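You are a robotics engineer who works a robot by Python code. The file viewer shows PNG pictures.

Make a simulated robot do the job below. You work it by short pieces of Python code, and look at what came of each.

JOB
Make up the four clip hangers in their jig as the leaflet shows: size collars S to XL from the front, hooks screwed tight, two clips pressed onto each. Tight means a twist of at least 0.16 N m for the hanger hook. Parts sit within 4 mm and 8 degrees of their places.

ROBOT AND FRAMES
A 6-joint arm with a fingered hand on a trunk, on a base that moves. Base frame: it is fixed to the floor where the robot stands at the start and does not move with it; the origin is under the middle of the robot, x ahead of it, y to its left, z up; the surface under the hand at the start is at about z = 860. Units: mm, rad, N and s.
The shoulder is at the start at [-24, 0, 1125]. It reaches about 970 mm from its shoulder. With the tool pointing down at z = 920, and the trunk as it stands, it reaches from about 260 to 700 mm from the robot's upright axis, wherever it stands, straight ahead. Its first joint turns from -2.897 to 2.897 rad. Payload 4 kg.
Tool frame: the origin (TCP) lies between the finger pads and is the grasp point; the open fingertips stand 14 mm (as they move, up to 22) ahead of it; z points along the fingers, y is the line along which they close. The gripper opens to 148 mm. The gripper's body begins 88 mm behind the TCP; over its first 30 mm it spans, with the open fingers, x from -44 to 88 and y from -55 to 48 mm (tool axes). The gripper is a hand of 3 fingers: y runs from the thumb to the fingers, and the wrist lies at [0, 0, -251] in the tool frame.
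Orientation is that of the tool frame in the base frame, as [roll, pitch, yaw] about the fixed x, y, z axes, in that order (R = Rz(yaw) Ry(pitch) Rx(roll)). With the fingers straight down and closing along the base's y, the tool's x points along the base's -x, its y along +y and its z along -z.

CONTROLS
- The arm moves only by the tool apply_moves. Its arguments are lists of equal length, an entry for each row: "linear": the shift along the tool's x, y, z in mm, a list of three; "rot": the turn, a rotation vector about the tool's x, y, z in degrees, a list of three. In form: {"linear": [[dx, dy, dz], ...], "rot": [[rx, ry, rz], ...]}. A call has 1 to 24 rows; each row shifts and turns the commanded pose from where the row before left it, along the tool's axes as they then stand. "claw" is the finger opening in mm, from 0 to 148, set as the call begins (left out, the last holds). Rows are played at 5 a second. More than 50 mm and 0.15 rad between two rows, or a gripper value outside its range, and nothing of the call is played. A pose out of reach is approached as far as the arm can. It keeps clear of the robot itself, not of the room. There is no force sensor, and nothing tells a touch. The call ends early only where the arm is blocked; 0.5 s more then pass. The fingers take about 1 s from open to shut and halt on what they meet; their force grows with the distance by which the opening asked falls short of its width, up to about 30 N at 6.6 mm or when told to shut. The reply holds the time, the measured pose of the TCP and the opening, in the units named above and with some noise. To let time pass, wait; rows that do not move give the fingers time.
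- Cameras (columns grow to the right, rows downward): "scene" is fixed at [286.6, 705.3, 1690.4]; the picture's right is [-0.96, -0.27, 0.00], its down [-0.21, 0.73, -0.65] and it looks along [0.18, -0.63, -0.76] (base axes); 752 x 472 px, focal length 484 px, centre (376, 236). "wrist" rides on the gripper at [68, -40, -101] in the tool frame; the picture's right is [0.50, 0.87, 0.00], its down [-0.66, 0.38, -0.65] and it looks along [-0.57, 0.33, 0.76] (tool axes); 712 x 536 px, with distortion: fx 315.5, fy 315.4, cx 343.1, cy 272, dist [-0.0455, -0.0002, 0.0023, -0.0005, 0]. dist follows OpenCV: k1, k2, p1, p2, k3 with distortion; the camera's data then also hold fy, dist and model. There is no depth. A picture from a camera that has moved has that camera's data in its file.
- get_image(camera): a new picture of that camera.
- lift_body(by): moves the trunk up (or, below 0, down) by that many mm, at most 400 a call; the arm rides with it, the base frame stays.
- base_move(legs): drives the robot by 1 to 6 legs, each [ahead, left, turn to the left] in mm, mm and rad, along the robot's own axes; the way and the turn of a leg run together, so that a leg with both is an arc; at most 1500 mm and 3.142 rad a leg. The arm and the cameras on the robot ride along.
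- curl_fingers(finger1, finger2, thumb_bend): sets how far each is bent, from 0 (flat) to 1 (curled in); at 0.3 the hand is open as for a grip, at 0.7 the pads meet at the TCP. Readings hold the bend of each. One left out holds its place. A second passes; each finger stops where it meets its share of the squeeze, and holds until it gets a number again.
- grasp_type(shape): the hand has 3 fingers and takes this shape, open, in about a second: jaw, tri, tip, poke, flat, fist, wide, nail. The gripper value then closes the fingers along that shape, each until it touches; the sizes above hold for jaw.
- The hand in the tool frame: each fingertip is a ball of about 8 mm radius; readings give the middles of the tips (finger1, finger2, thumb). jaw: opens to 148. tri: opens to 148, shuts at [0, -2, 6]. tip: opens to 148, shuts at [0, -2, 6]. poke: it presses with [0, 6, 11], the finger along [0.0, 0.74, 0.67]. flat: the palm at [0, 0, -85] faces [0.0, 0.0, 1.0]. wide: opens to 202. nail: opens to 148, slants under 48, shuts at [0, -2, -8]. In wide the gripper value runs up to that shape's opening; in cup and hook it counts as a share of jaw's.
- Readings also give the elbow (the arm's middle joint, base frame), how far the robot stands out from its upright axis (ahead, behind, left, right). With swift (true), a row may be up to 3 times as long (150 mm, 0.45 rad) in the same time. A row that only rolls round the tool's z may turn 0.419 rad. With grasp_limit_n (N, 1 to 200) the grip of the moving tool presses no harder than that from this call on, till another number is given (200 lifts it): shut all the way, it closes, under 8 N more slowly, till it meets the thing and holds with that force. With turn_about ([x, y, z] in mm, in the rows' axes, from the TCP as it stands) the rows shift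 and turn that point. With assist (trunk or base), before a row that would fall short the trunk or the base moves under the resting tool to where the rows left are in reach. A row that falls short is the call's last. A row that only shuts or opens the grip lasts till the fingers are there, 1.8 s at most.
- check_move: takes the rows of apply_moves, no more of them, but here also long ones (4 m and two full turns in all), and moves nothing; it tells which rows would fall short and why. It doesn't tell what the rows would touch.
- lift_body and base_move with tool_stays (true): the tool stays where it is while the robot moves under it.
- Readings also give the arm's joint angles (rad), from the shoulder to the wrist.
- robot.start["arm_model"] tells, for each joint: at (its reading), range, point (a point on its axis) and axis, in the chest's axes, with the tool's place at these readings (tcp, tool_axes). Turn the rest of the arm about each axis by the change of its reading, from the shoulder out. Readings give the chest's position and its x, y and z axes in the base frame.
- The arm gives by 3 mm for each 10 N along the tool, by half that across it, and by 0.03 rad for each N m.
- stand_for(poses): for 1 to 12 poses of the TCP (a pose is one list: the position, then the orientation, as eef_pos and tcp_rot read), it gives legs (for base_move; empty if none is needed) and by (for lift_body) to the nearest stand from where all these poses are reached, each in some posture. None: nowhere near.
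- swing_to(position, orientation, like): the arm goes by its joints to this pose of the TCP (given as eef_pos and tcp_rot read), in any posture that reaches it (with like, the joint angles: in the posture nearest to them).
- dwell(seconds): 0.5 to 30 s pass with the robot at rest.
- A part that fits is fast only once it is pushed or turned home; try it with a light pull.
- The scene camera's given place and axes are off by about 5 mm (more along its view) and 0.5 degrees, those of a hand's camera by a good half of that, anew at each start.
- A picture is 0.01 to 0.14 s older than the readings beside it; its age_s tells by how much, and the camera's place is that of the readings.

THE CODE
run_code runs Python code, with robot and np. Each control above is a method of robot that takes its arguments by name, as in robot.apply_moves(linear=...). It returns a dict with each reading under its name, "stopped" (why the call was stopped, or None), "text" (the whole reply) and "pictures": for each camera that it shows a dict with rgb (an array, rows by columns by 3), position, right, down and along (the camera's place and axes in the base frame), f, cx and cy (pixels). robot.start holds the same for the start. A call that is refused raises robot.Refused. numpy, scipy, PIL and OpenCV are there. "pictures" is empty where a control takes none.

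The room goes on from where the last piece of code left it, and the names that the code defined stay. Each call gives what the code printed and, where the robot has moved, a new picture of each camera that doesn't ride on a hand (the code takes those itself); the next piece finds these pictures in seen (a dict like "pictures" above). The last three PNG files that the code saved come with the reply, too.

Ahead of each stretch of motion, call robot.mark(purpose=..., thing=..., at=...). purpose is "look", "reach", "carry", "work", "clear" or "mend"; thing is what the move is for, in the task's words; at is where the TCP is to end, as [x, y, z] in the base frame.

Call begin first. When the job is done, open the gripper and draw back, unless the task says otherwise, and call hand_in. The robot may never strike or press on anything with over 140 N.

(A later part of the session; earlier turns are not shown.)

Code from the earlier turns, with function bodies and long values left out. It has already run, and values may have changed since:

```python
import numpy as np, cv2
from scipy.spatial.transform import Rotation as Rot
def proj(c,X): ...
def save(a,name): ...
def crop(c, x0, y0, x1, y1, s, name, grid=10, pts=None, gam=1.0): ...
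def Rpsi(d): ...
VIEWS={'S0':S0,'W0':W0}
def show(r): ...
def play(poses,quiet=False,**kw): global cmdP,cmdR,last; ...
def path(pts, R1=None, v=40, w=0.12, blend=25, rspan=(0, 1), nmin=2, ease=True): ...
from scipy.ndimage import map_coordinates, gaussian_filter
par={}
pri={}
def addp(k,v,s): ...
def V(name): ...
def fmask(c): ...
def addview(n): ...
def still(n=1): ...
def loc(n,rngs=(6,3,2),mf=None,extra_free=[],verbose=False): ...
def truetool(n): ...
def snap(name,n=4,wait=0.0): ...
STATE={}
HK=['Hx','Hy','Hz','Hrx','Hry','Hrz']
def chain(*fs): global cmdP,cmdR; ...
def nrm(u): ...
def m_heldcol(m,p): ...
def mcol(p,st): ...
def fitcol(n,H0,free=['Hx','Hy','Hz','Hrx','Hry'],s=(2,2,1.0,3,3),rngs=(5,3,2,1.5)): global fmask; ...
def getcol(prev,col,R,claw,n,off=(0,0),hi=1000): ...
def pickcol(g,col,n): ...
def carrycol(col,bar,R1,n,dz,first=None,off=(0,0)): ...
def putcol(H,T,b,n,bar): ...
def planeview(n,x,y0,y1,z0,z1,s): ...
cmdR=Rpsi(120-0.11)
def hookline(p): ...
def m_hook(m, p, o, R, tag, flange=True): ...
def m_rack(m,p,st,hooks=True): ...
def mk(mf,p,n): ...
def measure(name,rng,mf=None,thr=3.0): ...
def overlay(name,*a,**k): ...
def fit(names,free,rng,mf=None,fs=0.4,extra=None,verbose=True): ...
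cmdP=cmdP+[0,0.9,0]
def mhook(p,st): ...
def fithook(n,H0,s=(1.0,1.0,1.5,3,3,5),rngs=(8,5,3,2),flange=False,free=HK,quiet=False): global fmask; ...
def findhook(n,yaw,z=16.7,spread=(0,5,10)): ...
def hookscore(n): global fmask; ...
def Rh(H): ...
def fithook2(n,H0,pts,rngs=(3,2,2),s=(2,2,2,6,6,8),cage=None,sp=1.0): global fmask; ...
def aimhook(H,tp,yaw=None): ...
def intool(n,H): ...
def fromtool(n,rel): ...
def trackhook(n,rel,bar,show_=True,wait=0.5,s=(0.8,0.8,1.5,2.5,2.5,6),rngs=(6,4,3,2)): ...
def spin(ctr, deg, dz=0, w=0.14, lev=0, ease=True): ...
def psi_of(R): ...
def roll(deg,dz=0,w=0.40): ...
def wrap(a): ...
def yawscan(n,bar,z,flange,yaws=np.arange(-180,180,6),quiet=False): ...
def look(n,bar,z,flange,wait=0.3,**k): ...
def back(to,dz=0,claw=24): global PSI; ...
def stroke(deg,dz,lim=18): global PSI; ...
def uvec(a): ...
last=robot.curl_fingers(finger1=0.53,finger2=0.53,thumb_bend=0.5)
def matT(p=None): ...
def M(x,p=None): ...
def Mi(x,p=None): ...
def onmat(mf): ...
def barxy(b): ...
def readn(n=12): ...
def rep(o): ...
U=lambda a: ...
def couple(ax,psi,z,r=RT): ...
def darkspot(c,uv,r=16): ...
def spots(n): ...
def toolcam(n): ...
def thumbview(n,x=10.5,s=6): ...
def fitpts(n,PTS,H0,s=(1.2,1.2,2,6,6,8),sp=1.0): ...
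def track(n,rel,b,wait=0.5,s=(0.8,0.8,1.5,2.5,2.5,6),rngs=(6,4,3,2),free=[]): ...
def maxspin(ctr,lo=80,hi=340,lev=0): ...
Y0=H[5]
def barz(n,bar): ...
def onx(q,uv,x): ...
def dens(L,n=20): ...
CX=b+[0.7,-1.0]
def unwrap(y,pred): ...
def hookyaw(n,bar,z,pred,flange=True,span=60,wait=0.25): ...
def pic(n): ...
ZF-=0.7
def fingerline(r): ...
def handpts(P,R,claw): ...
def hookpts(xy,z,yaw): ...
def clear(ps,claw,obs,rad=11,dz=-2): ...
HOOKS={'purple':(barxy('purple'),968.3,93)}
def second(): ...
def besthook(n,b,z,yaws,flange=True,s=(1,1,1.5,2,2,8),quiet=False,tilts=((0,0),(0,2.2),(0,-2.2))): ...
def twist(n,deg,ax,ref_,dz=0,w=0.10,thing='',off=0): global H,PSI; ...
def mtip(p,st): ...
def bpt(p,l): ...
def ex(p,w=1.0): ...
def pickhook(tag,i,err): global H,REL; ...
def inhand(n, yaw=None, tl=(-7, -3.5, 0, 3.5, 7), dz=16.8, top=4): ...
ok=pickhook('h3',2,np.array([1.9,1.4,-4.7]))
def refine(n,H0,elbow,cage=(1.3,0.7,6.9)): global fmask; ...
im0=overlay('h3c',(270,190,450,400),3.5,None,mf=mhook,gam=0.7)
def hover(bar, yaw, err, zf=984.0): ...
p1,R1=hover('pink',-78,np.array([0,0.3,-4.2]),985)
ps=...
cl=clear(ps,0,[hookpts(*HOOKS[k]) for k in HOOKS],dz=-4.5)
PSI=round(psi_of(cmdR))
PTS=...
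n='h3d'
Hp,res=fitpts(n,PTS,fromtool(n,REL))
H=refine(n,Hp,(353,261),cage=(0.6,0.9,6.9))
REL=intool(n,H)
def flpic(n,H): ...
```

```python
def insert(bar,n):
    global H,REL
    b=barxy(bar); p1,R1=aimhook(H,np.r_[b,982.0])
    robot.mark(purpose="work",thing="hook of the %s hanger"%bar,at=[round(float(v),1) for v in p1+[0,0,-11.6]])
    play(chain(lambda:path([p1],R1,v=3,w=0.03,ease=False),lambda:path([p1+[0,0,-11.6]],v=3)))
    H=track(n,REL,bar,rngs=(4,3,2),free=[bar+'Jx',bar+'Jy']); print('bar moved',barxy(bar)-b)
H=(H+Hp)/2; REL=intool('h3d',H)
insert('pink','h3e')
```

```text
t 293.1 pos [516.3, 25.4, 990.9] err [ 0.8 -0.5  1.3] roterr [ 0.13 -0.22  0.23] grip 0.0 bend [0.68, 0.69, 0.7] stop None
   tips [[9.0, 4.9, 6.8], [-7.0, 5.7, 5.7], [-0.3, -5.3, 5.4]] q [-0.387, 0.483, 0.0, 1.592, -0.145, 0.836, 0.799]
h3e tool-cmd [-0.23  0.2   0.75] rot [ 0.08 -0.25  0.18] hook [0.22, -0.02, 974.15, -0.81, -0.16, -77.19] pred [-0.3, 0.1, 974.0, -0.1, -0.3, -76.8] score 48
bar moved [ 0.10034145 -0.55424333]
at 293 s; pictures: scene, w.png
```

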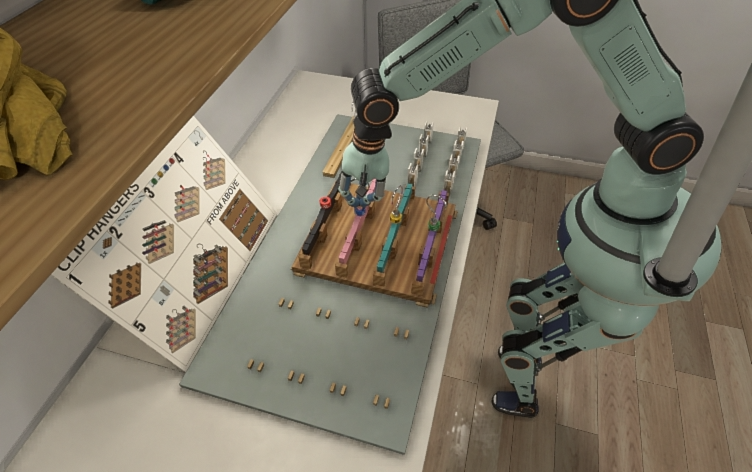

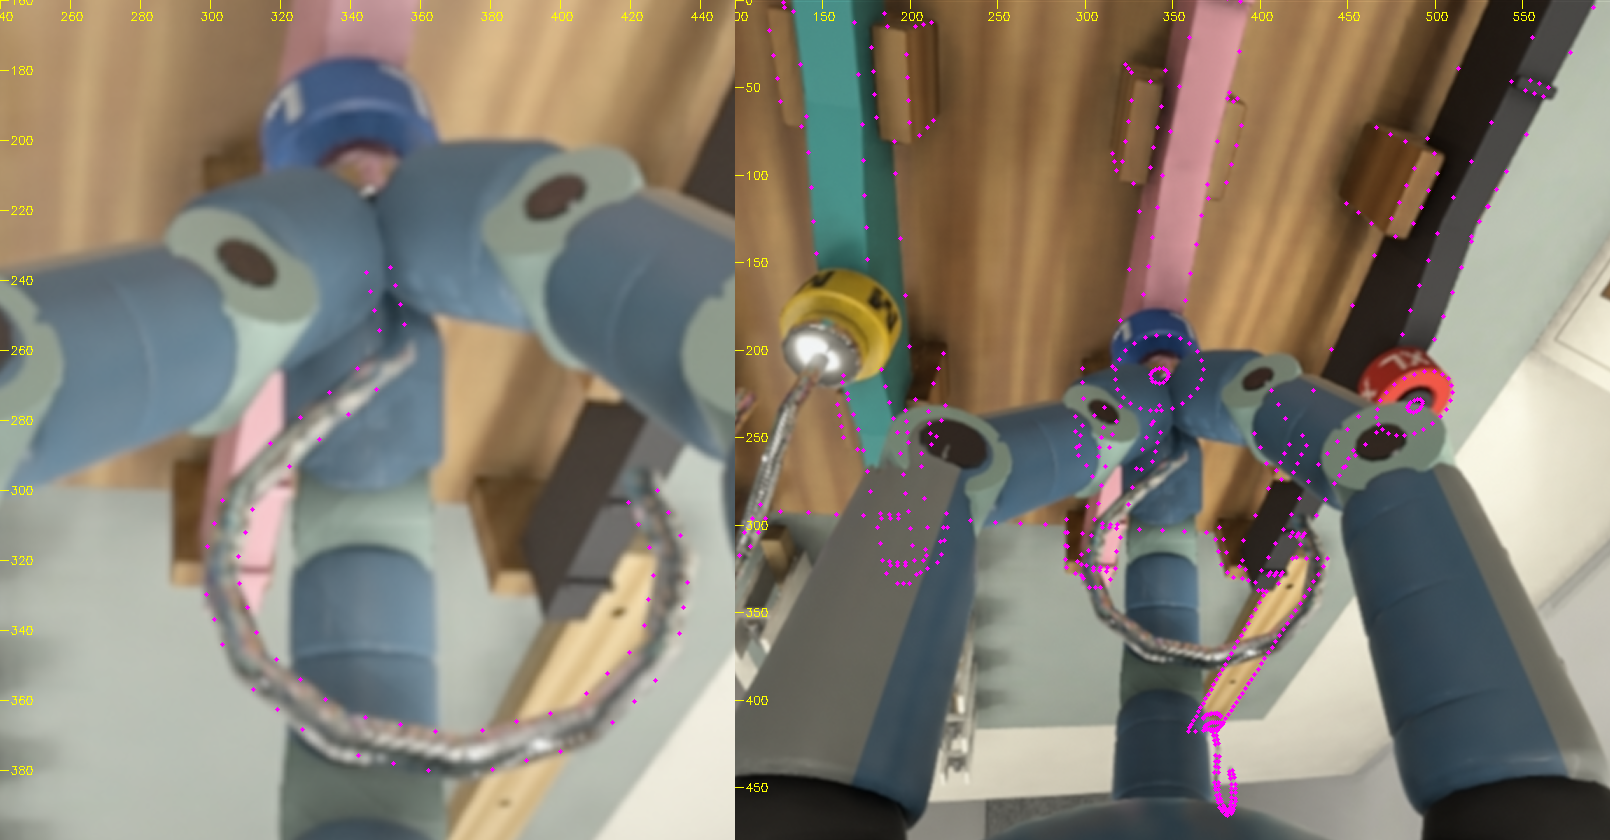

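```python
def catch(bar,tag,n0):
    global H,REL,Y0,PSI
    T,R=truetool(n0); ctr=H[:2]-(T-cmdP)[:2]; REL=intool(n0,H); Y0=H[5]
    d=maxspin(ctr,lo=105)-6; print('turn',d)
    ps=spin(ctr,-d,dz=-0.2); cl=clear(ps,0,[hookpts(*HOOKS[k]) for k in HOOKS],dz=0); print(cl.min(0)); assert cl.min()>1
    robot.mark(purpose="work",thing="hook of the %s hanger"%bar,at=[round(float(v),1) for v in ps[-1][0]])
    play(ps); PSI=round(psi_of(cmdR))
    H=track(tag+'g',REL,bar,rngs=(8,6,4,3,2)); REL=intool(tag+'g',H); y=unwrap(H[5],Y0-d)
    play(path([cmdP+[0,0,7.0]],v=4))
    H=track(tag+'h',REL,bar,rngs=(6,4,3,2)); H[5]=y
    save(np.hstack([crop(VIEWS[n],290,140,400,240,7,None,gam=0.7) for n in (tag+'g',tag+'h')]),'w2.png')
    print(truetool(tag+'h')[0]-truetool(tag+'g')[0],barz(tag+'g',bar),barz(tag+'h',bar))
catch('pink','h3','h3e')
```

```text
135 would fall short: row 6 (row 6: joint 6 at its end (1 is at the shoulder); short by 2.0 mm and 0.087 rad; no clear posture reaches the last pose from here; it does with the base 0.0 mm ahead and 100.0
turn 126
[85.7 17. ]
t 297.3 pos [521.5, 28.0, 991.4] err [-0.7 -0.2  2. ] roterr [-0.01 -0.43  0.14] grip 0.0 bend [0.68, 0.69, 0.7] stop None
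   tips [[9.0, 4.9, 6.8], [-7.8, 5.6, 6.7], [-0.3, -5.3, 5.4]] q [-0.387, 0.639, 0.0, 1.306, -0.115, 1.183, 2.962]
h3g tool-cmd [-0.55  0.87  0.57] rot [-0.1  -0.41  0.17] hook [0.35, 0.86, 974.75, 0.78, 1.78, 161.14] pred [0.0, 0.7, 973.7, 0.5, 0.3, 156.8] score 53
t 298.1 pos [521.8, 30.2, 991.7] err [-0.4  2.  -4.7] roterr [ 0.19 -0.22  0.25] grip 0.0 bend [0.68, 0.69, 0.7] stop None
   tips [[9.0, 4.9, 6.8], [-7.8, 5.6, 6.7], [-0.9, -5.2, 6.3]] q [-0.386, 0.634, 0.0, 1.307, -0.112, 1.187, 2.96]
h3h tool-cmd [-0.45  0.94 -4.26] rot [ 0.11 -0.23  0.16] hook [0.51, 1.16, 976.5, 0.63, 1.94, 161.83] pred [0.4, 1.0, 976.9, 1.0, 2.0, 161.1] score 52
[0.10533588 0.06616961 2.16925496] [-0.09  0.5  -0.    0.11] [3.29 0.52 0.   0.64]
at 298 s; pictures: scene, w.png, w2.png
```

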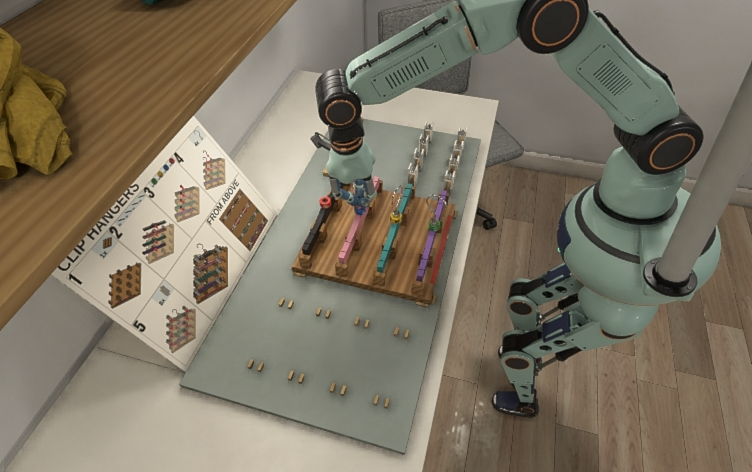

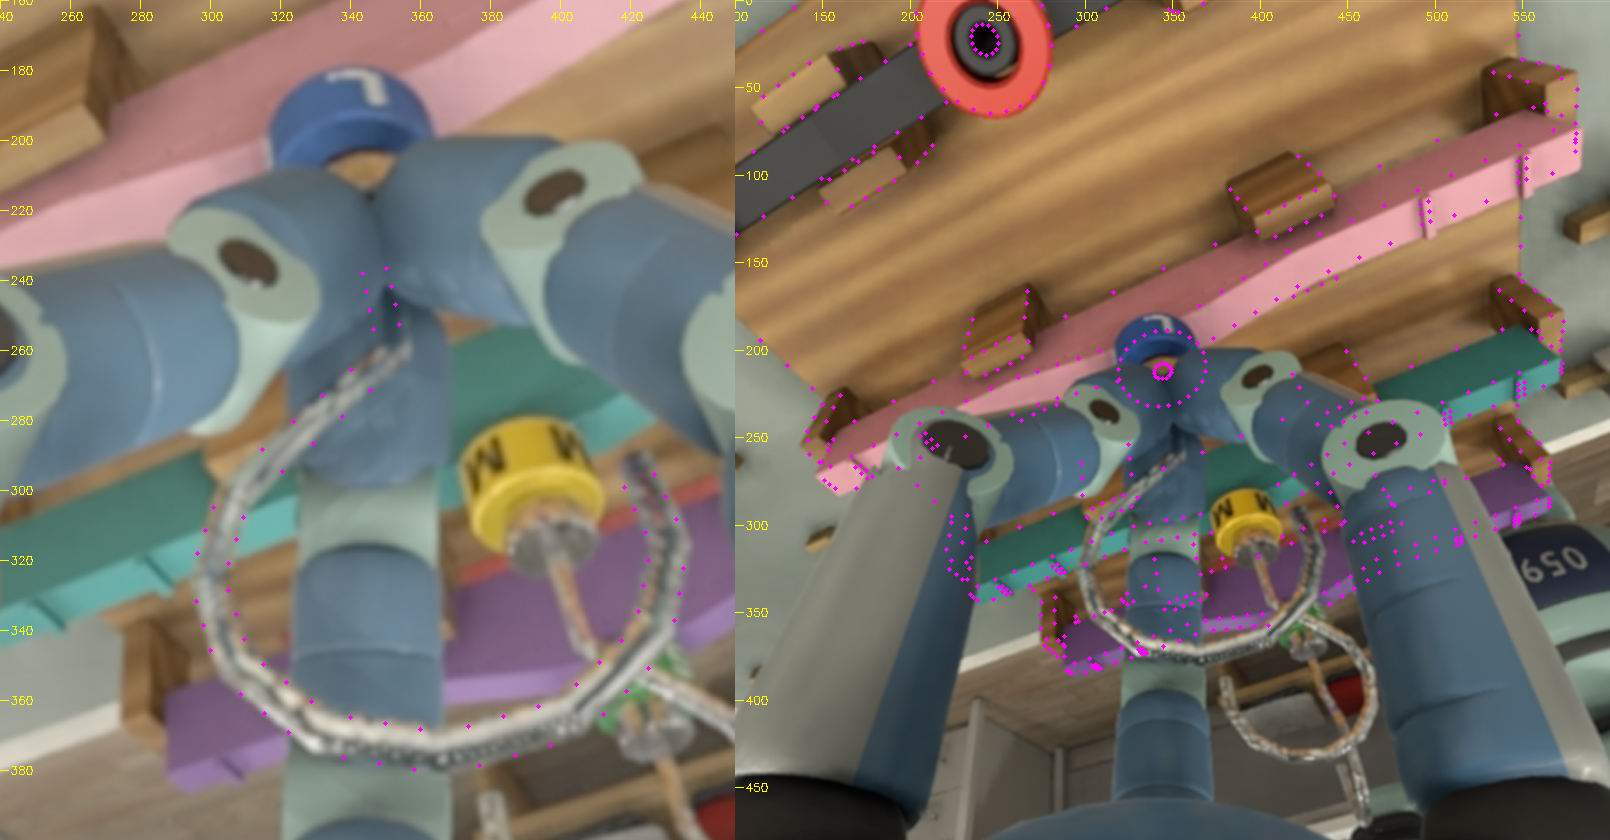

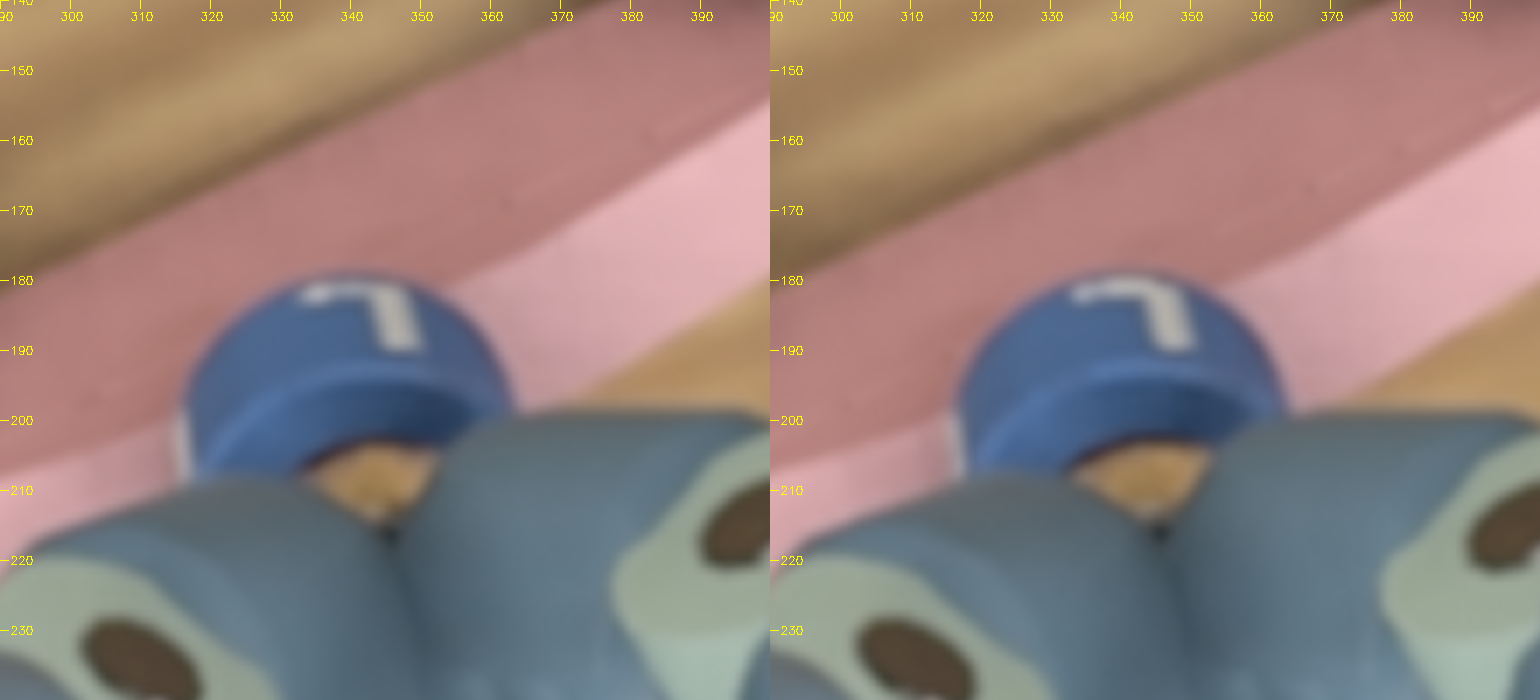

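```python
def rundown(bar,tag,top,n=4,ez=-4.0,exy=(-0.3,0.6)):
    global H,PSI,ZF,CX
    STATE['hook'+bar]='on'; b=barxy(bar); CX=b-exy; ZF=973.9; ims=[]
    robot.mark(purpose="work",thing="hook of the %s hanger"%bar,at=[round(float(v),1) for v in np.r_[CX,ZF+13]])
    PSI=round(psi_of(cmdR))
    play(chain(lambda:path([np.r_[CX,ZF+16.8-ez]],Rpsi(PSI),v=5,w=0.07,ease=False),lambda:roll(top-PSI)),claw=22,quiet=True); PSI=top
    for k in range(n):
        if k: back(top,0.0,22)
        H=hookyaw(tag+'k%d'%k,bar,ZF,H[5],span=30); ims.append(pic(tag+'k%d'%k)); y=H[5]
        T=truetool(tag+'k%d'%k)[0]; 
        if hookscore(tag+'k%d'%k)<50 or np.linalg.norm(T[:2]-H[:2])>2.2: print('odd'); break
        stroke(338,-0.9,14); ZF-=0.95
        H=hookyaw(tag+'l%d'%k,bar,ZF,y-320,flange=False,span=40); ims.append(pic(tag+'l%d'%k))
        t=np.array(last['fingertips'])
        if y-H[5]<295 or t[0,1]<-1 or t[1,0]>-3: print('odd'); break
    if len(ims)%2: ims.append(ims[-1])
    save(np.vstack([np.hstack(ims[0::2]),np.hstack(ims[1::2])]),'w.png'); print(cmdP,ZF,PSI,last['joint angles'])
STATE['hk2']='on'
rundown('pink','h3',191)
```

```text
h3k0 tool-cmd [ 0.4  0.8 -3.7] hook [0.2, -0.7, 974.2, -0.2, -0.2, -196.3] turned 119 score 90 tips [[17.2, 10.1, 6.3], [-16.4, 9.6, 5.7], [0.3, -18.9, 6.5]]
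h3l0 tool-cmd [ 0.3  2.7 -2.3] hook [0.2, 0.5, 973.0, -0.5, -0.8, -513.7] turned 437 score 28 tips [[7.5, -3.7, 3.6], [-2.3, 3.5, 4.8], [-0.1, -3.3, 3.1]]
odd
[519.29283349  25.01420567 993.8       ] 972.9499999999999 -147 [-0.361, 0.553, 0.0, 1.449, -0.054, 1.012, 2.948]
at 307 s; pictures: scene, w.png
```

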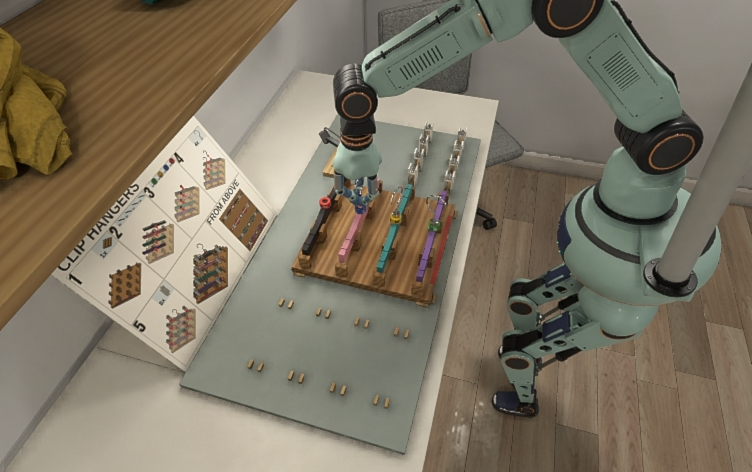

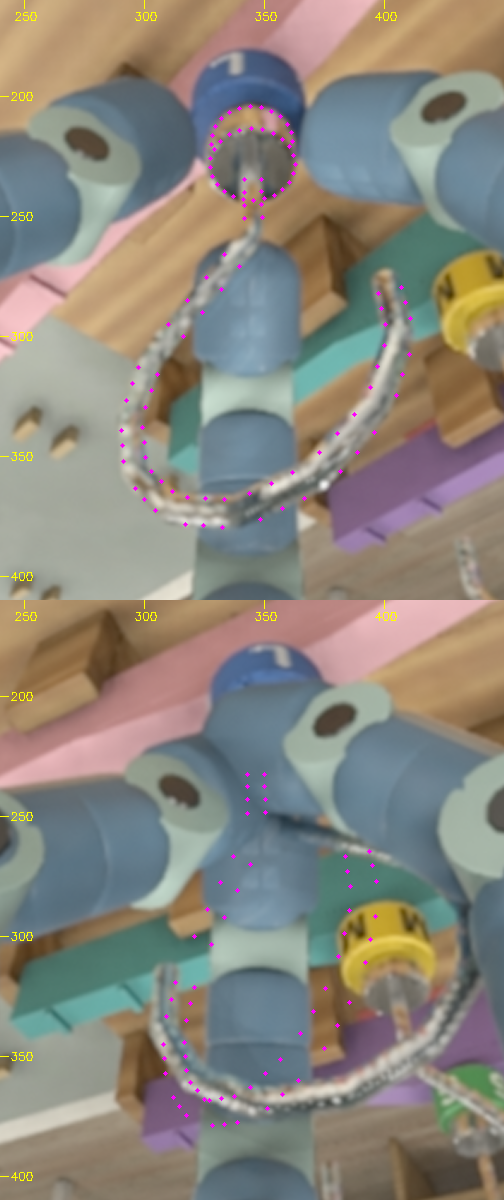

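```python
n='h3l0'; T,R=truetool(n); b=barxy('pink')
PTS={1:(352,252),2:(420,276),3:(434,294),4:(432,322),6:(383,364),7:(347,370),8:(317,361),9:(307,338),10:(309,314)}
for y0 in (0,30):
    Hp,res=fitpts(n,PTS,np.r_[b,973,0,0,y0],s=(4,4,3,8,8,30),sp=2); print(Hp.round(1).tolist(),res.round(1))
H_=fithook(n,Hp,s=(2,2,2,4,4,6),rngs=(4,3,2)); print(H_[:2]-b,hookscore(n), barz(n,'pink'))
save(np.hstack([overlay(n,(240,160,460,410),3,None,mf=mhook,gam=0.7),overlay(n,(100,0,600,480),750/480,None)[:750]]),'w.png')
```

```text
[519.2, 22.8, 974.9, 2.7, -2.3, -9.6] [ 2.9  1.5 -2.4 -0.8 -1.3 -0.3  0.6 -0.9  0.6  1.9  0.2  0.7  0.9 -0.9
 -0.8 -0.5 -0.9 -0.9]
[519.2, 22.8, 974.9, 2.7, -2.3, -9.5] [ 2.9  1.5 -2.4 -0.8 -1.3 -0.3  0.6 -0.9  0.6  1.9  0.2  0.7  0.9 -0.9
 -0.8 -0.5 -0.8 -0.9]
h3l0 hook [519.88, 22.83, 975.4, 4.12, -1.57, -5.95] in tool [ 4.25  2.44 16.08] sd [0.55 0.59 0.39 0.71 0.8  0.81] n 54
[ 0.88470855 -2.78543041] 41.70082503557205 [0.52 0.57 0.01 0.57]
at 307 s; pictures: w.png
```

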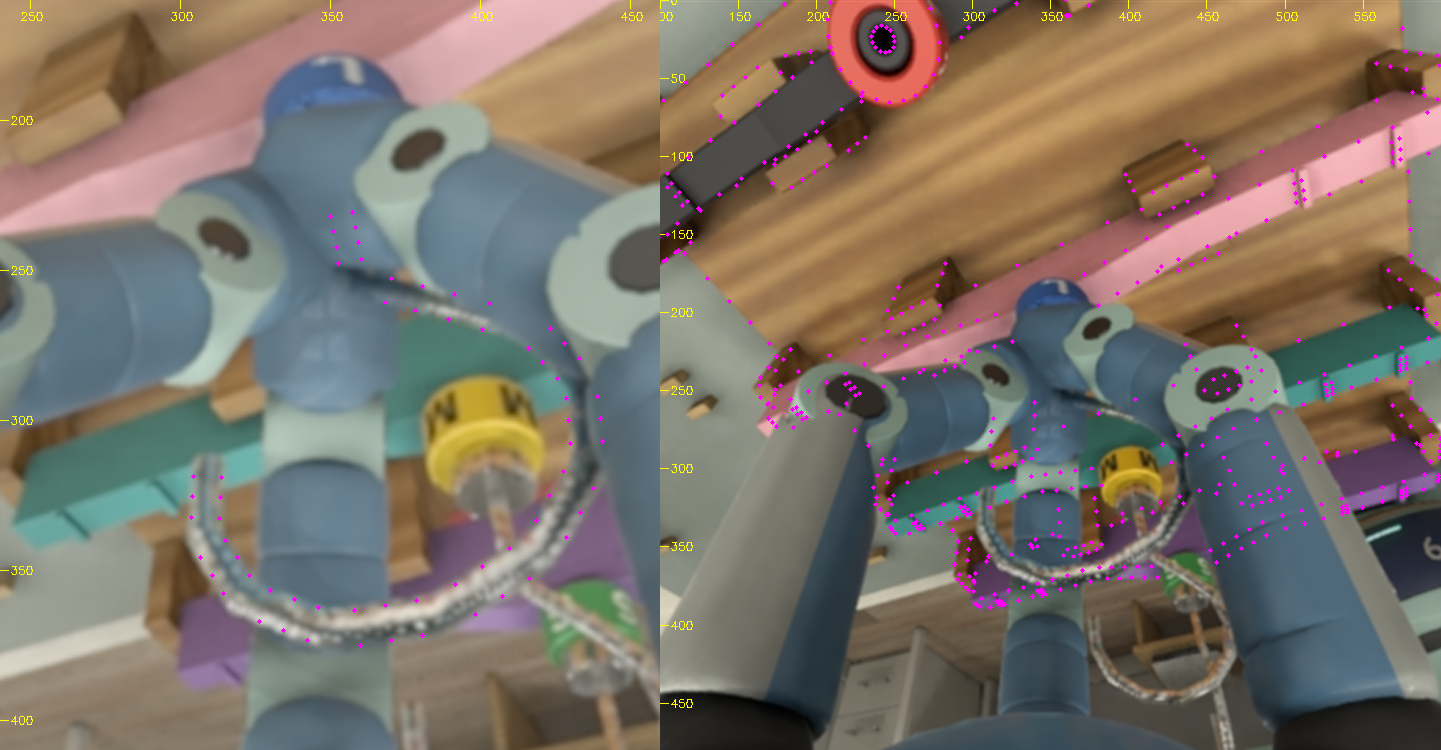

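```python
robot.mark(purpose="mend",thing="hook of the pink hanger",at=[round(float(v),1) for v in cmdP])
play(still(2),claw=22)
n='h3m'; c=snap(n,8,0.3); loc(n,(4,2)); T,R=truetool(n); print((T-cmdP).round(2))
H=besthook(n,b,973.3,[-25,-10,5],tilts=((0,0),(3,0),(0,2),(0,-2))); print(H[:2]-b,barz(n,'pink'))
save(np.hstack([overlay(n,(240,160,460,410),3,None,mf=mhook,gam=0.7),overlay(n,(100,0,600,480),750/480,None)[:750]]),'w.png')
```

```text
t 308.7 pos [520.4, 25.6, 989.6] err [ 1.1  0.6 -4.2] roterr [-0.08 -0.09  0.33] grip 22.9 bend [0.64, 0.64, 0.64] stop None
   tips [[16.5, 9.4, 5.7], [-16.9, 10.2, 5.9], [0.8, -19.6, 5.2]] q [-0.36, 0.555, 0.0, 1.454, -0.056, 1.009, 2.943]
[ 0.43 -0.07 -4.49]
h3m hook [519.21, 24.06, 973.59, 0.67, 0.59, -5.71] score 89
[ 0.21765462 -1.5551853 ] [-0.18  0.44 -0.28 -0.91]
at 309 s; pictures: scene, w.png
```

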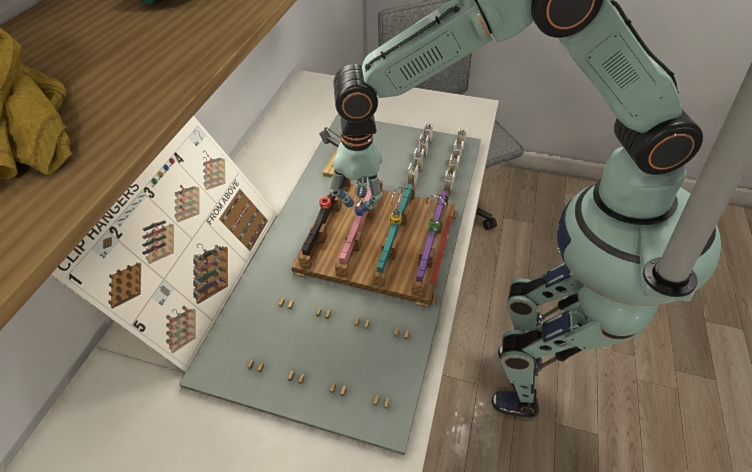

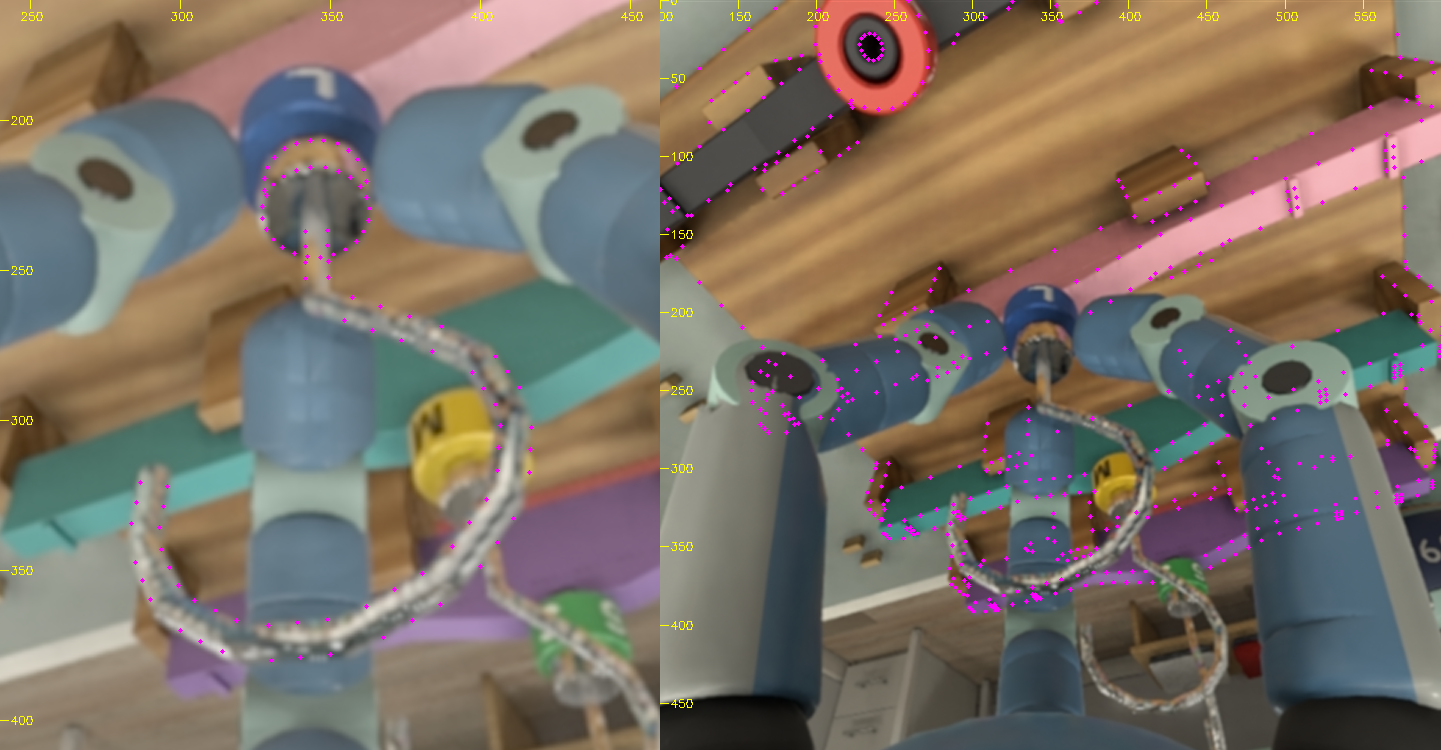

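```python
q=Mi(H[:2]+[0,0.2]); par['pinkJx'],par['pinkJy']=q; pri['pinkJx'],pri['pinkJy']=q; b=barxy('pink'); H[5]-=360; ZF=973.5
CX=b-[0.4,0.4]
robot.mark(purpose="work",thing="hook of the pink hanger",at=[round(float(v),1) for v in np.r_[CX,991]])
play(chain(lambda:[(np.r_[CX,994.0],cmdR)],lambda:roll(191-PSI)),quiet=True); PSI=191
H=hookyaw('h3n','pink',ZF,H[5],span=30); ims=[pic('h3n')]; y=H[5]; print(truetool('h3n')[0]-H[:3])
stroke(170,-0.45,14); ZF-=0.45
H=hookyaw('h3o','pink',ZF,y-150,flange=False,span=90); ims.append(pic('h3o')); print('followed',y-H[5]); save(np.hstack(ims),'w.png')
```

```text
h3n tool-cmd [ 0.8 -0.3 -4.2] hook [-0.6, -0.4, 972.3, -0.3, -0.7, -363.9] turned 287 score 84 tips [[17.6, 9.6, 6.2], [-16.9, 10.2, 5.9], [0.8, -19.6, 5.2]]
[ 0.93837775 -0.35915091 17.49021888]
h3o tool-cmd [ 0.5  0.7 -3.9] hook [0.5, -0.3, 972.9, 0.1, 0.9, -518.9] turned 442 score 36 tips [[9.6, 2.4, 7.6], [-7.9, 7.2, 6.0], [0.0, -5.9, 5.3]]
followed 155.00839455775719
at 316 s; pictures: scene, w.png
```

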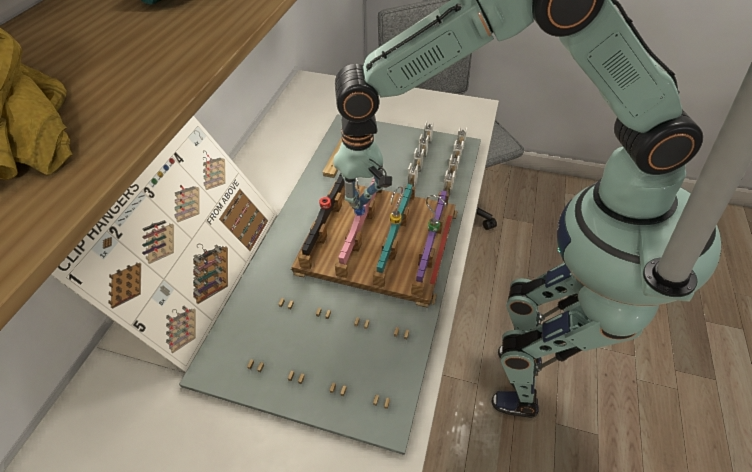

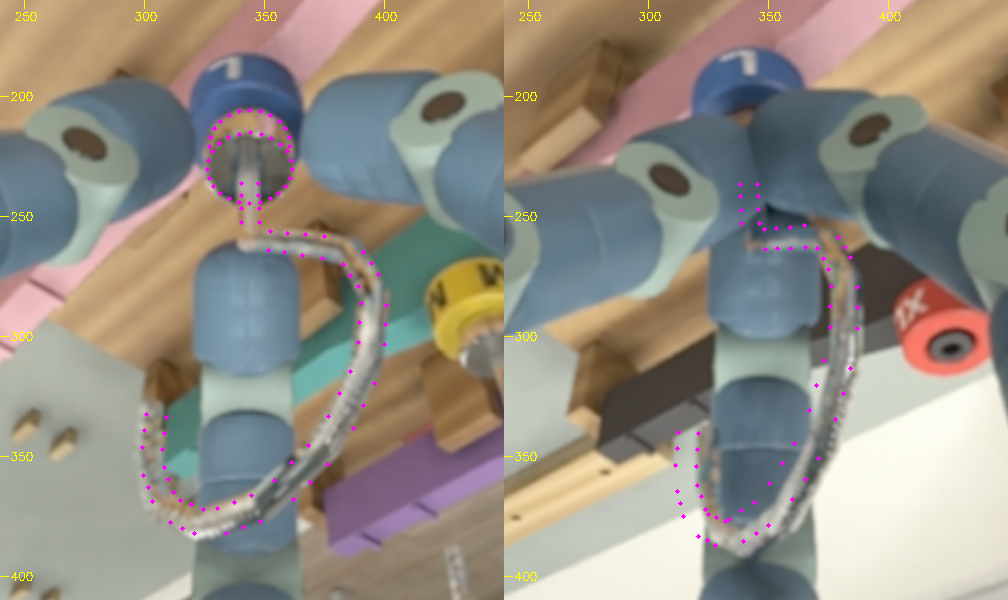

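```python
y=H[5]; play(roll(-168,-0.45,w=0.41),quiet=True); PSI-=168; ZF-=0.45
H=hookyaw('h3p','pink',ZF,y-160,flange=False,span=60); ims=[pic('h3o'),pic('h3p')]; print('followed',y-H[5])
def good(y,deg):
    t=np.array(last['fingertips']); return y-H[5]>deg-45 and t[0,1]>-1 and t[1,0]<-3.5
def strokes(bar,tag,top,n,ims,deg=338,first=False):
    global H,ZF
    for k in range(n):
        if not(first and k==0): back(top,0.0,22)
        nm=tag+'k%d'%k; H=hookyaw(nm,bar,ZF,H[5],span=30); ims.append(pic(nm)); y=H[5]
        d=truetool(nm)[0]-np.r_[H[:2],ZF+16.6]; print('   off',d.round(1))
        if hookscore(nm)<50 or np.linalg.norm(d[:2])>3: print('odd'); return False
        if np.linalg.norm(d[:2])>1.1 or abs(d[2])>1.3: play([(cmdP-0.7*d,cmdR)],quiet=True)
        stroke(deg,-0.9*deg/338,14); ZF-=0.95*deg/338
        nm=tag+'l%d'%k; H=hookyaw(nm,bar,ZF,y-deg+20,flange=False,span=40); ims.append(pic(nm))
        if not good(y,deg): print('odd'); return False
    return True
def sheet(ims):
    if len(ims)%2: ims.append(ims[-1])
    save(np.vstack([np.hstack(ims[0::2]),np.hstack(ims[1::2])]),'w.png')
if good(y,168): print(strokes('pink','h3q',191,3,ims))
sheet(ims); print(cmdP,ZF,PSI)
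```

```text
h3p tool-cmd [-0.5 -0.2 -4.1] hook [-0.7, -0.0, 972.1, 0.0, -0.8, -687.5] turned 610 score 33 tips [[9.3, 2.8, 7.0], [-7.9, 7.2, 6.0], [0.0, -5.9, 5.3]]
followed 168.6222726580005
h3qk0 tool-cmd [ 0.7 -0.6 -4.9] hook [-0.1, -0.5, 972.5, -0.4, 0.2, -679.6] turned 602 score 75 tips [[15.7, 10.6, 6.0], [-16.4, 10.6, 5.6], [-0.6, -18.9, 6.2]]
   off [ 0.4 -0.6 -1. ]
h3ql0 tool-cmd [-0.4  0.8 -4. ] hook [-0.5, 0.2, 972.2, 0.5, -0.9, -990.4] turned 913 score 29 tips [[10.4, 3.3, 5.7], [-6.6, 7.4, 7.2], [0.2, -4.9, 5.5]]
h3qk1 tool-cmd [ 0.5 -0.3 -5.6] hook [-0.4, -0.5, 971.2, -0.1, 0.4, -1000.5] turned 923 score 85 tips [[17.2, 10.2, 5.0], [-17.0, 10.0, 5.1], [0.6, -19.1, 5.5]]
   off [ 0.4 -0.2 -1.6]
h3ql1 tool-cmd [ 0.4  3.7 -4.3] hook [0.2, 0.1, 971.6, 0.5, -0.1, -1286.0] turned 1209 score 30 tips [[7.3, -2.6, 2.8], [-4.0, 3.6, 4.4], [-0.1, -3.3, 5.1]]
odd
False
[518.50825068  23.99754839 992.42721895] 970.6999999999998 -147
at 338 s; pictures: scene, w.png
```

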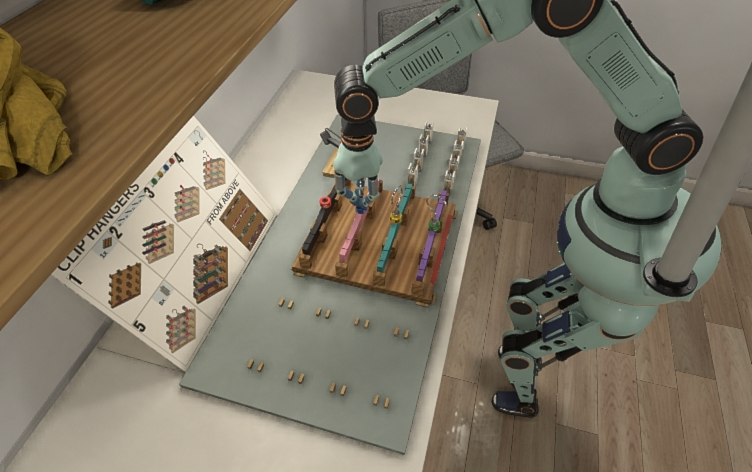

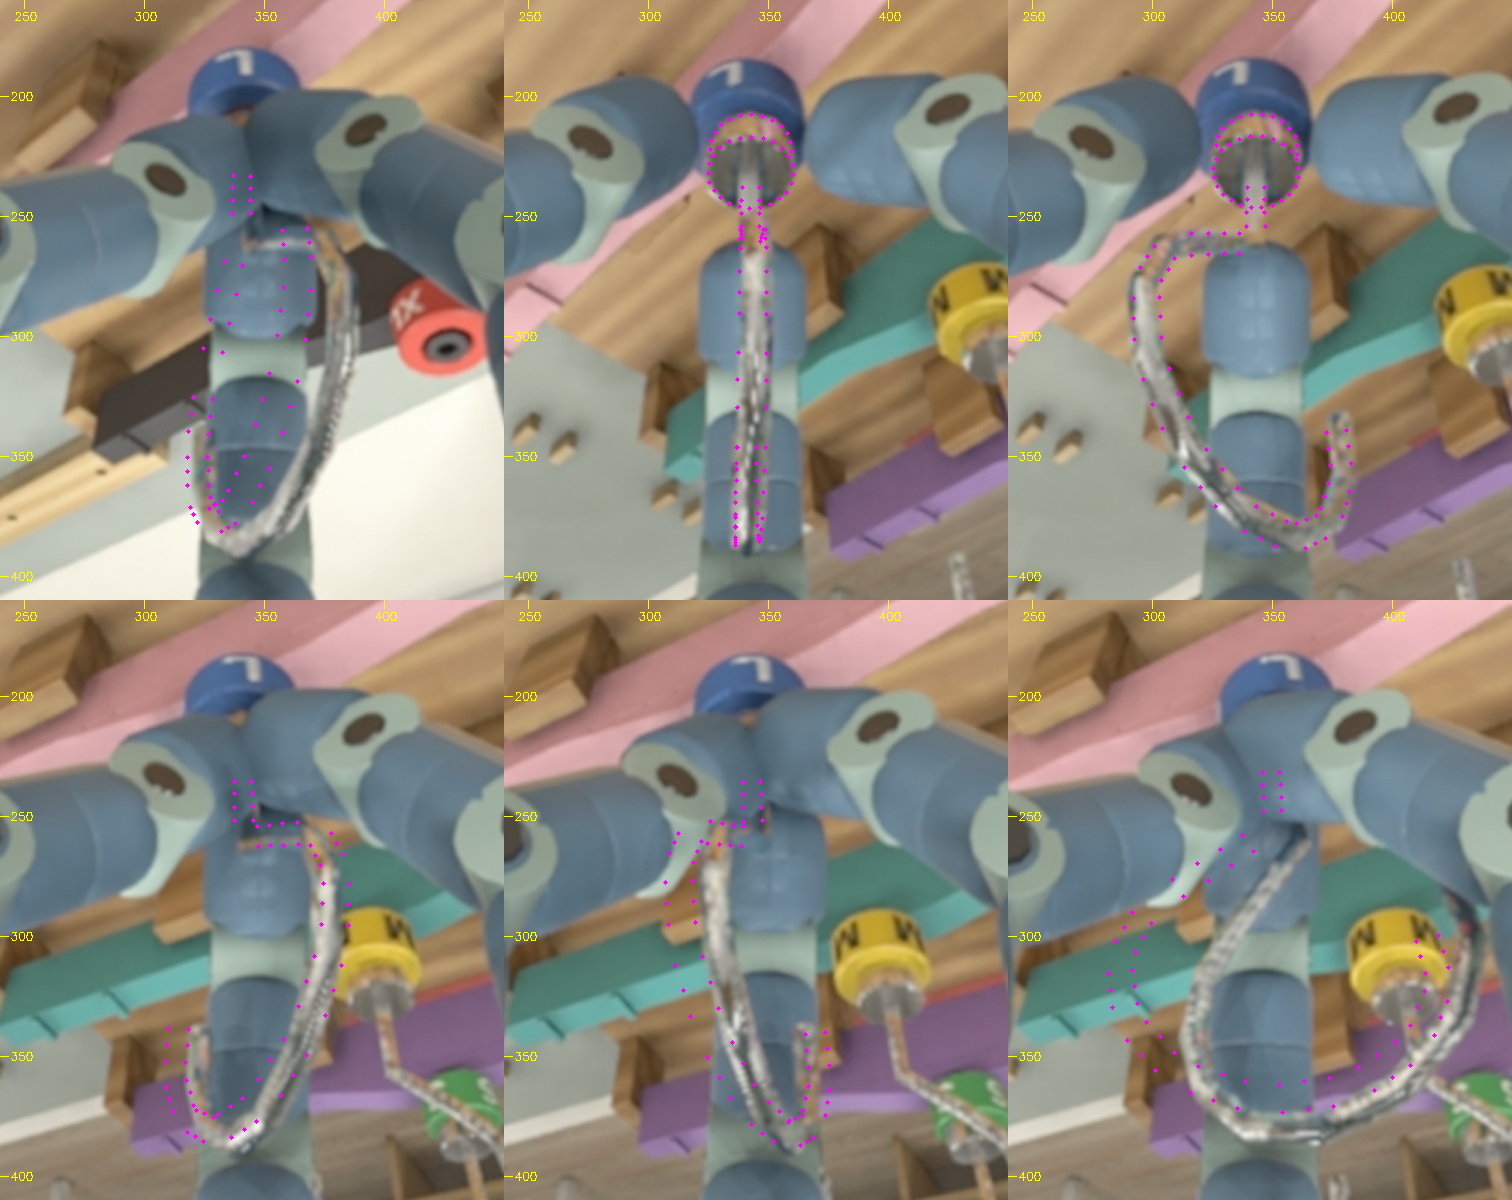

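```python
robot.mark(purpose="mend",thing="hook of the pink hanger",at=[round(float(v),1) for v in cmdP+[0,0,-12]])
play(still(2),claw=30,quiet=True)
n='h3r'; H=hookyaw(n,'pink',970.8,-1270,span=60); T,R=truetool(n); print(barz(n,'pink'),T-H[:3])
save(np.hstack([overlay(n,(240,160,460,410),3,None,mf=mhook,gam=0.7),overlay(n,(100,0,600,480),750/480,None)[:750]]),'w.png')
```

```text
h3r tool-cmd [ 0.4  1.4 -6.1] hook [-0.7, 0.2, 970.5, 1.1, 1.0, -1254.5] turned 1177 score 87 tips [[19.8, 10.8, 6.2], [-21.0, 12.2, 6.3], [0.1, -22.6, 5.7]]
[-0.5   0.44 -0.48  0.06] [ 0.47485741  0.91363971 15.84262663]
at 339 s; pictures: scene, w.png
```

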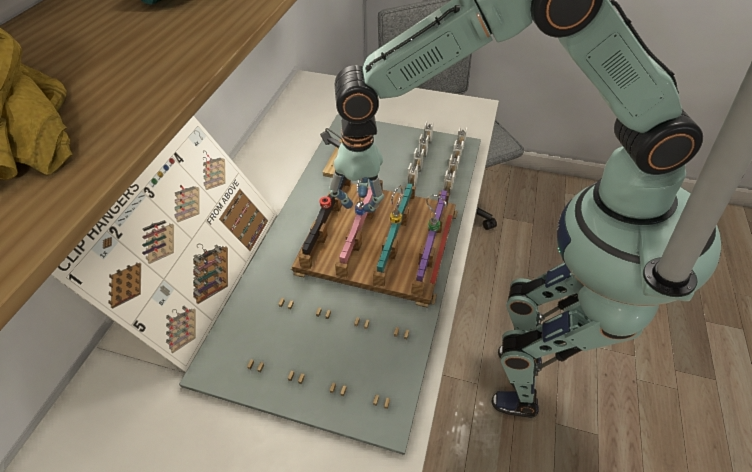

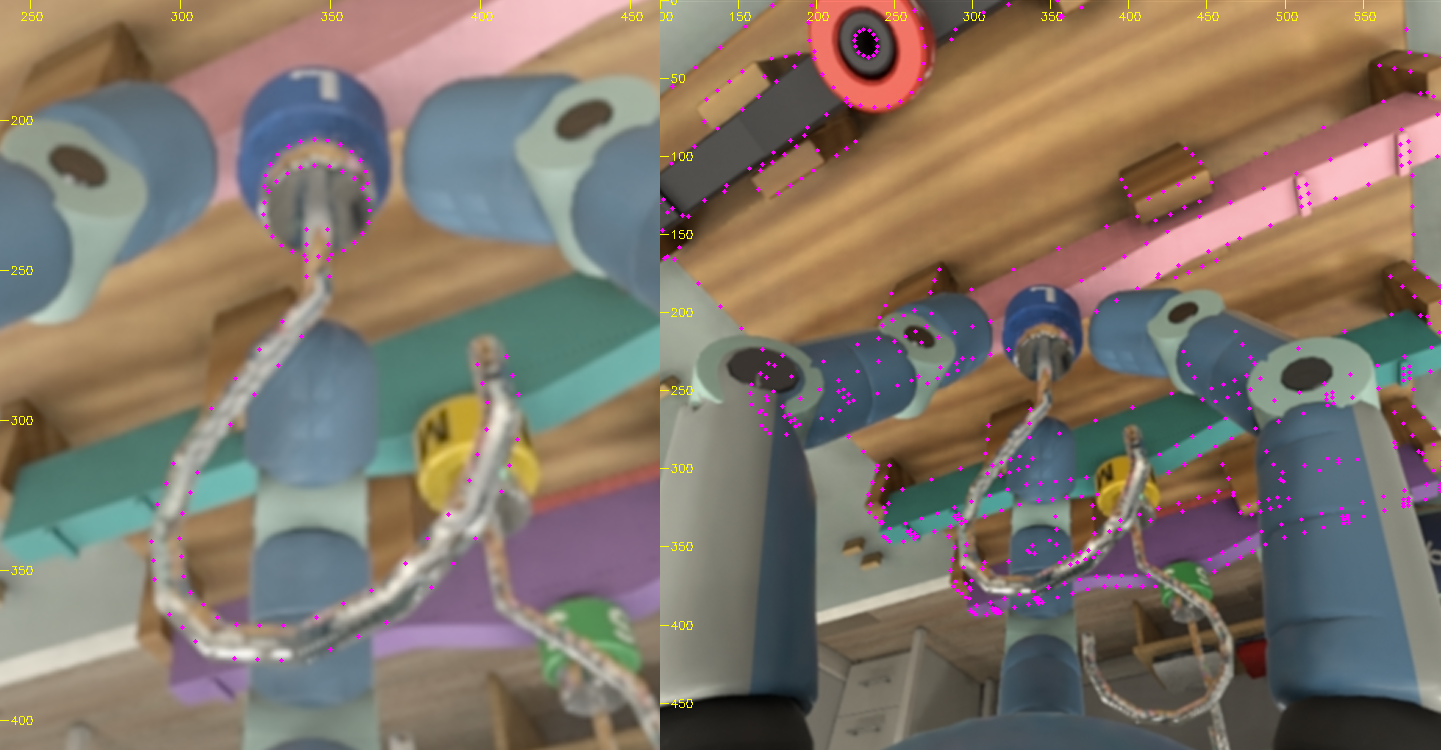

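```python
ZF=970.7
dz=(ZF+5.0)-T[2]; ps=chain(lambda:[(cmdP+[-0.4,-0.3,0],cmdR)],lambda:roll(191-PSI,dz))
print(clear(ps,30,[hookpts(H[:2],ZF,H[5])]+[hookpts(*HOOKS[k]) for k in HOOKS],dz=-6).min(0))
robot.mark(purpose="work",thing="hook of the pink hanger",at=[round(float(v),1) for v in ps[-1][0]])
play(ps,quiet=True); PSI=191
H=hookyaw('h3s','pink',ZF,H[5],span=30); ims=[pic('h3s')]; y=H[5]; d=truetool('h3s')[0]-np.r_[H[:2],ZF+5.0]; print('off',d.round(2))
if np.linalg.norm(d[:2])>1.1 or abs(d[2])>0.9: play([(cmdP-0.8*d,cmdR)],quiet=True)
stroke(338,-0.6,12); ZF-=0.95; show(last)
H=hookyaw('h3t','pink',ZF,y-330,flange=True,span=40); ims.append(pic('h3t')); print('followed',y-H[5]); save(np.hstack(ims),'w.png')
```

```text
[ 6.9 75.3 11.8]
h3s tool-cmd [ 1.   1.5 -5.9] hook [-0.6, 0.1, 969.7, -0.3, 0.7, -1253.9] turned 1177 score 84 tips [[19.8, 10.8, 6.2], [-21.0, 12.2, 6.3], [0.1, -22.6, 5.7]]
off [0.54 0.86 0.25]
t 347.6 pos [518.7, 24.8, 977.2] err [ 0.6  1.1 -4. ] roterr [ 0.13 -0.3   0.16] grip 12.6 bend [0.67, 0.68, 0.67] stop None
   tips [[12.8, 6.4, 5.8], [-11.2, 5.5, 4.9], [-0.3, -12.0, 4.7]] q [-0.358, 0.567, 0.0, 1.475, -0.058, 0.97, 2.946]
h3t tool-cmd [ 1.   1.5 -5.4] hook [-0.8, 0.5, 969.4, 1.6, 0.4, -1587.3] turned 1510 score 65 tips [[12.8, 6.4, 5.8], [-11.2, 5.5, 4.9], [-0.3, -12.0, 4.7]]
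followed 333.3425298447637
at 348 s; pictures: scene, w.png
```

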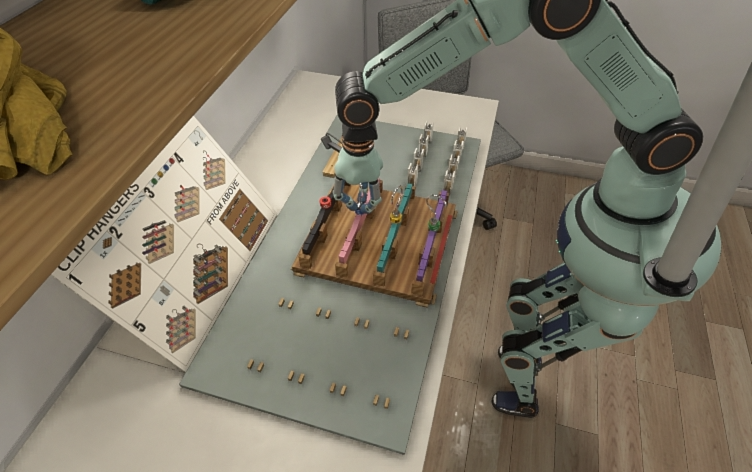

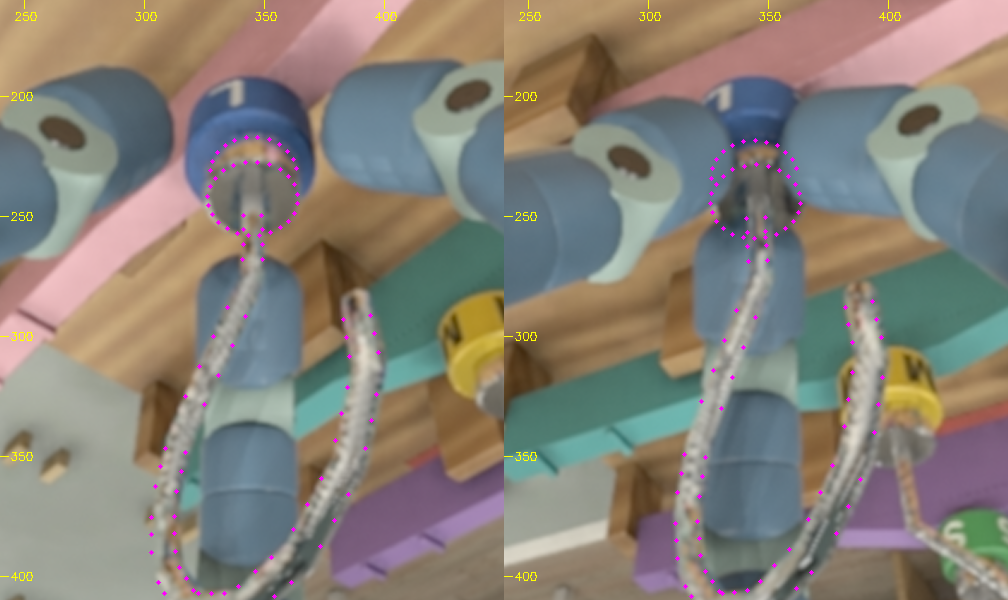

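```python
back(147,0.3,28)
H=hookyaw('h3u','pink',ZF,H[5],span=30); ims=[pic('h3u')]; y=H[5]; d=truetool('h3u')[0]-np.r_[H[:2],ZF+5.8]; print('off',d.round(2))
if np.linalg.norm(d[:2])>1.2 or abs(d[2])>0.9: play([(cmdP-0.8*d,cmdR)],quiet=True)
stroke(185,-0.2,12); ZF-=0.5; show(last)
H=hookyaw('h3v','pink',ZF,y-175,flange=True,span=40); ims.append(pic('h3v')); print('followed',y-H[5]); save(np.hstack(ims),'w.png')
```

```text
h3u tool-cmd [ 0.1  1.6 -5.2] hook [-0.7, 1.0, 968.8, 0.9, -0.0, -1587.3] turned 1510 score 88 tips [[18.6, 10.9, 6.1], [-18.9, 11.1, 6.1], [0.4, -22.2, 5.9]]
off [-0.31  0.04  0.77]
t 355.6 pos [518.7, 24.2, 977.2] err [ 0.6  0.5 -4.1] roterr [ 0.07 -0.1   0.31] grip 13.7 bend [0.67, 0.68, 0.66] stop None
   tips [[13.2, 5.0, 6.0], [-9.0, 8.6, 5.4], [0.2, -14.6, 4.7]] q [-0.356, 0.567, 0.0, 1.475, -0.056, 0.974, 1.04]
h3v tool-cmd [ 0.5  0.9 -5.6] hook [0.2, -0.6, 968.1, -0.5, -0.7, -1752.3] turned 1675 score 71 tips [[13.2, 5.0, 6.0], [-9.0, 8.6, 5.4], [0.2, -14.6, 4.7]]
followed 164.956288099816
at 356 s; pictures: scene, w.png
```

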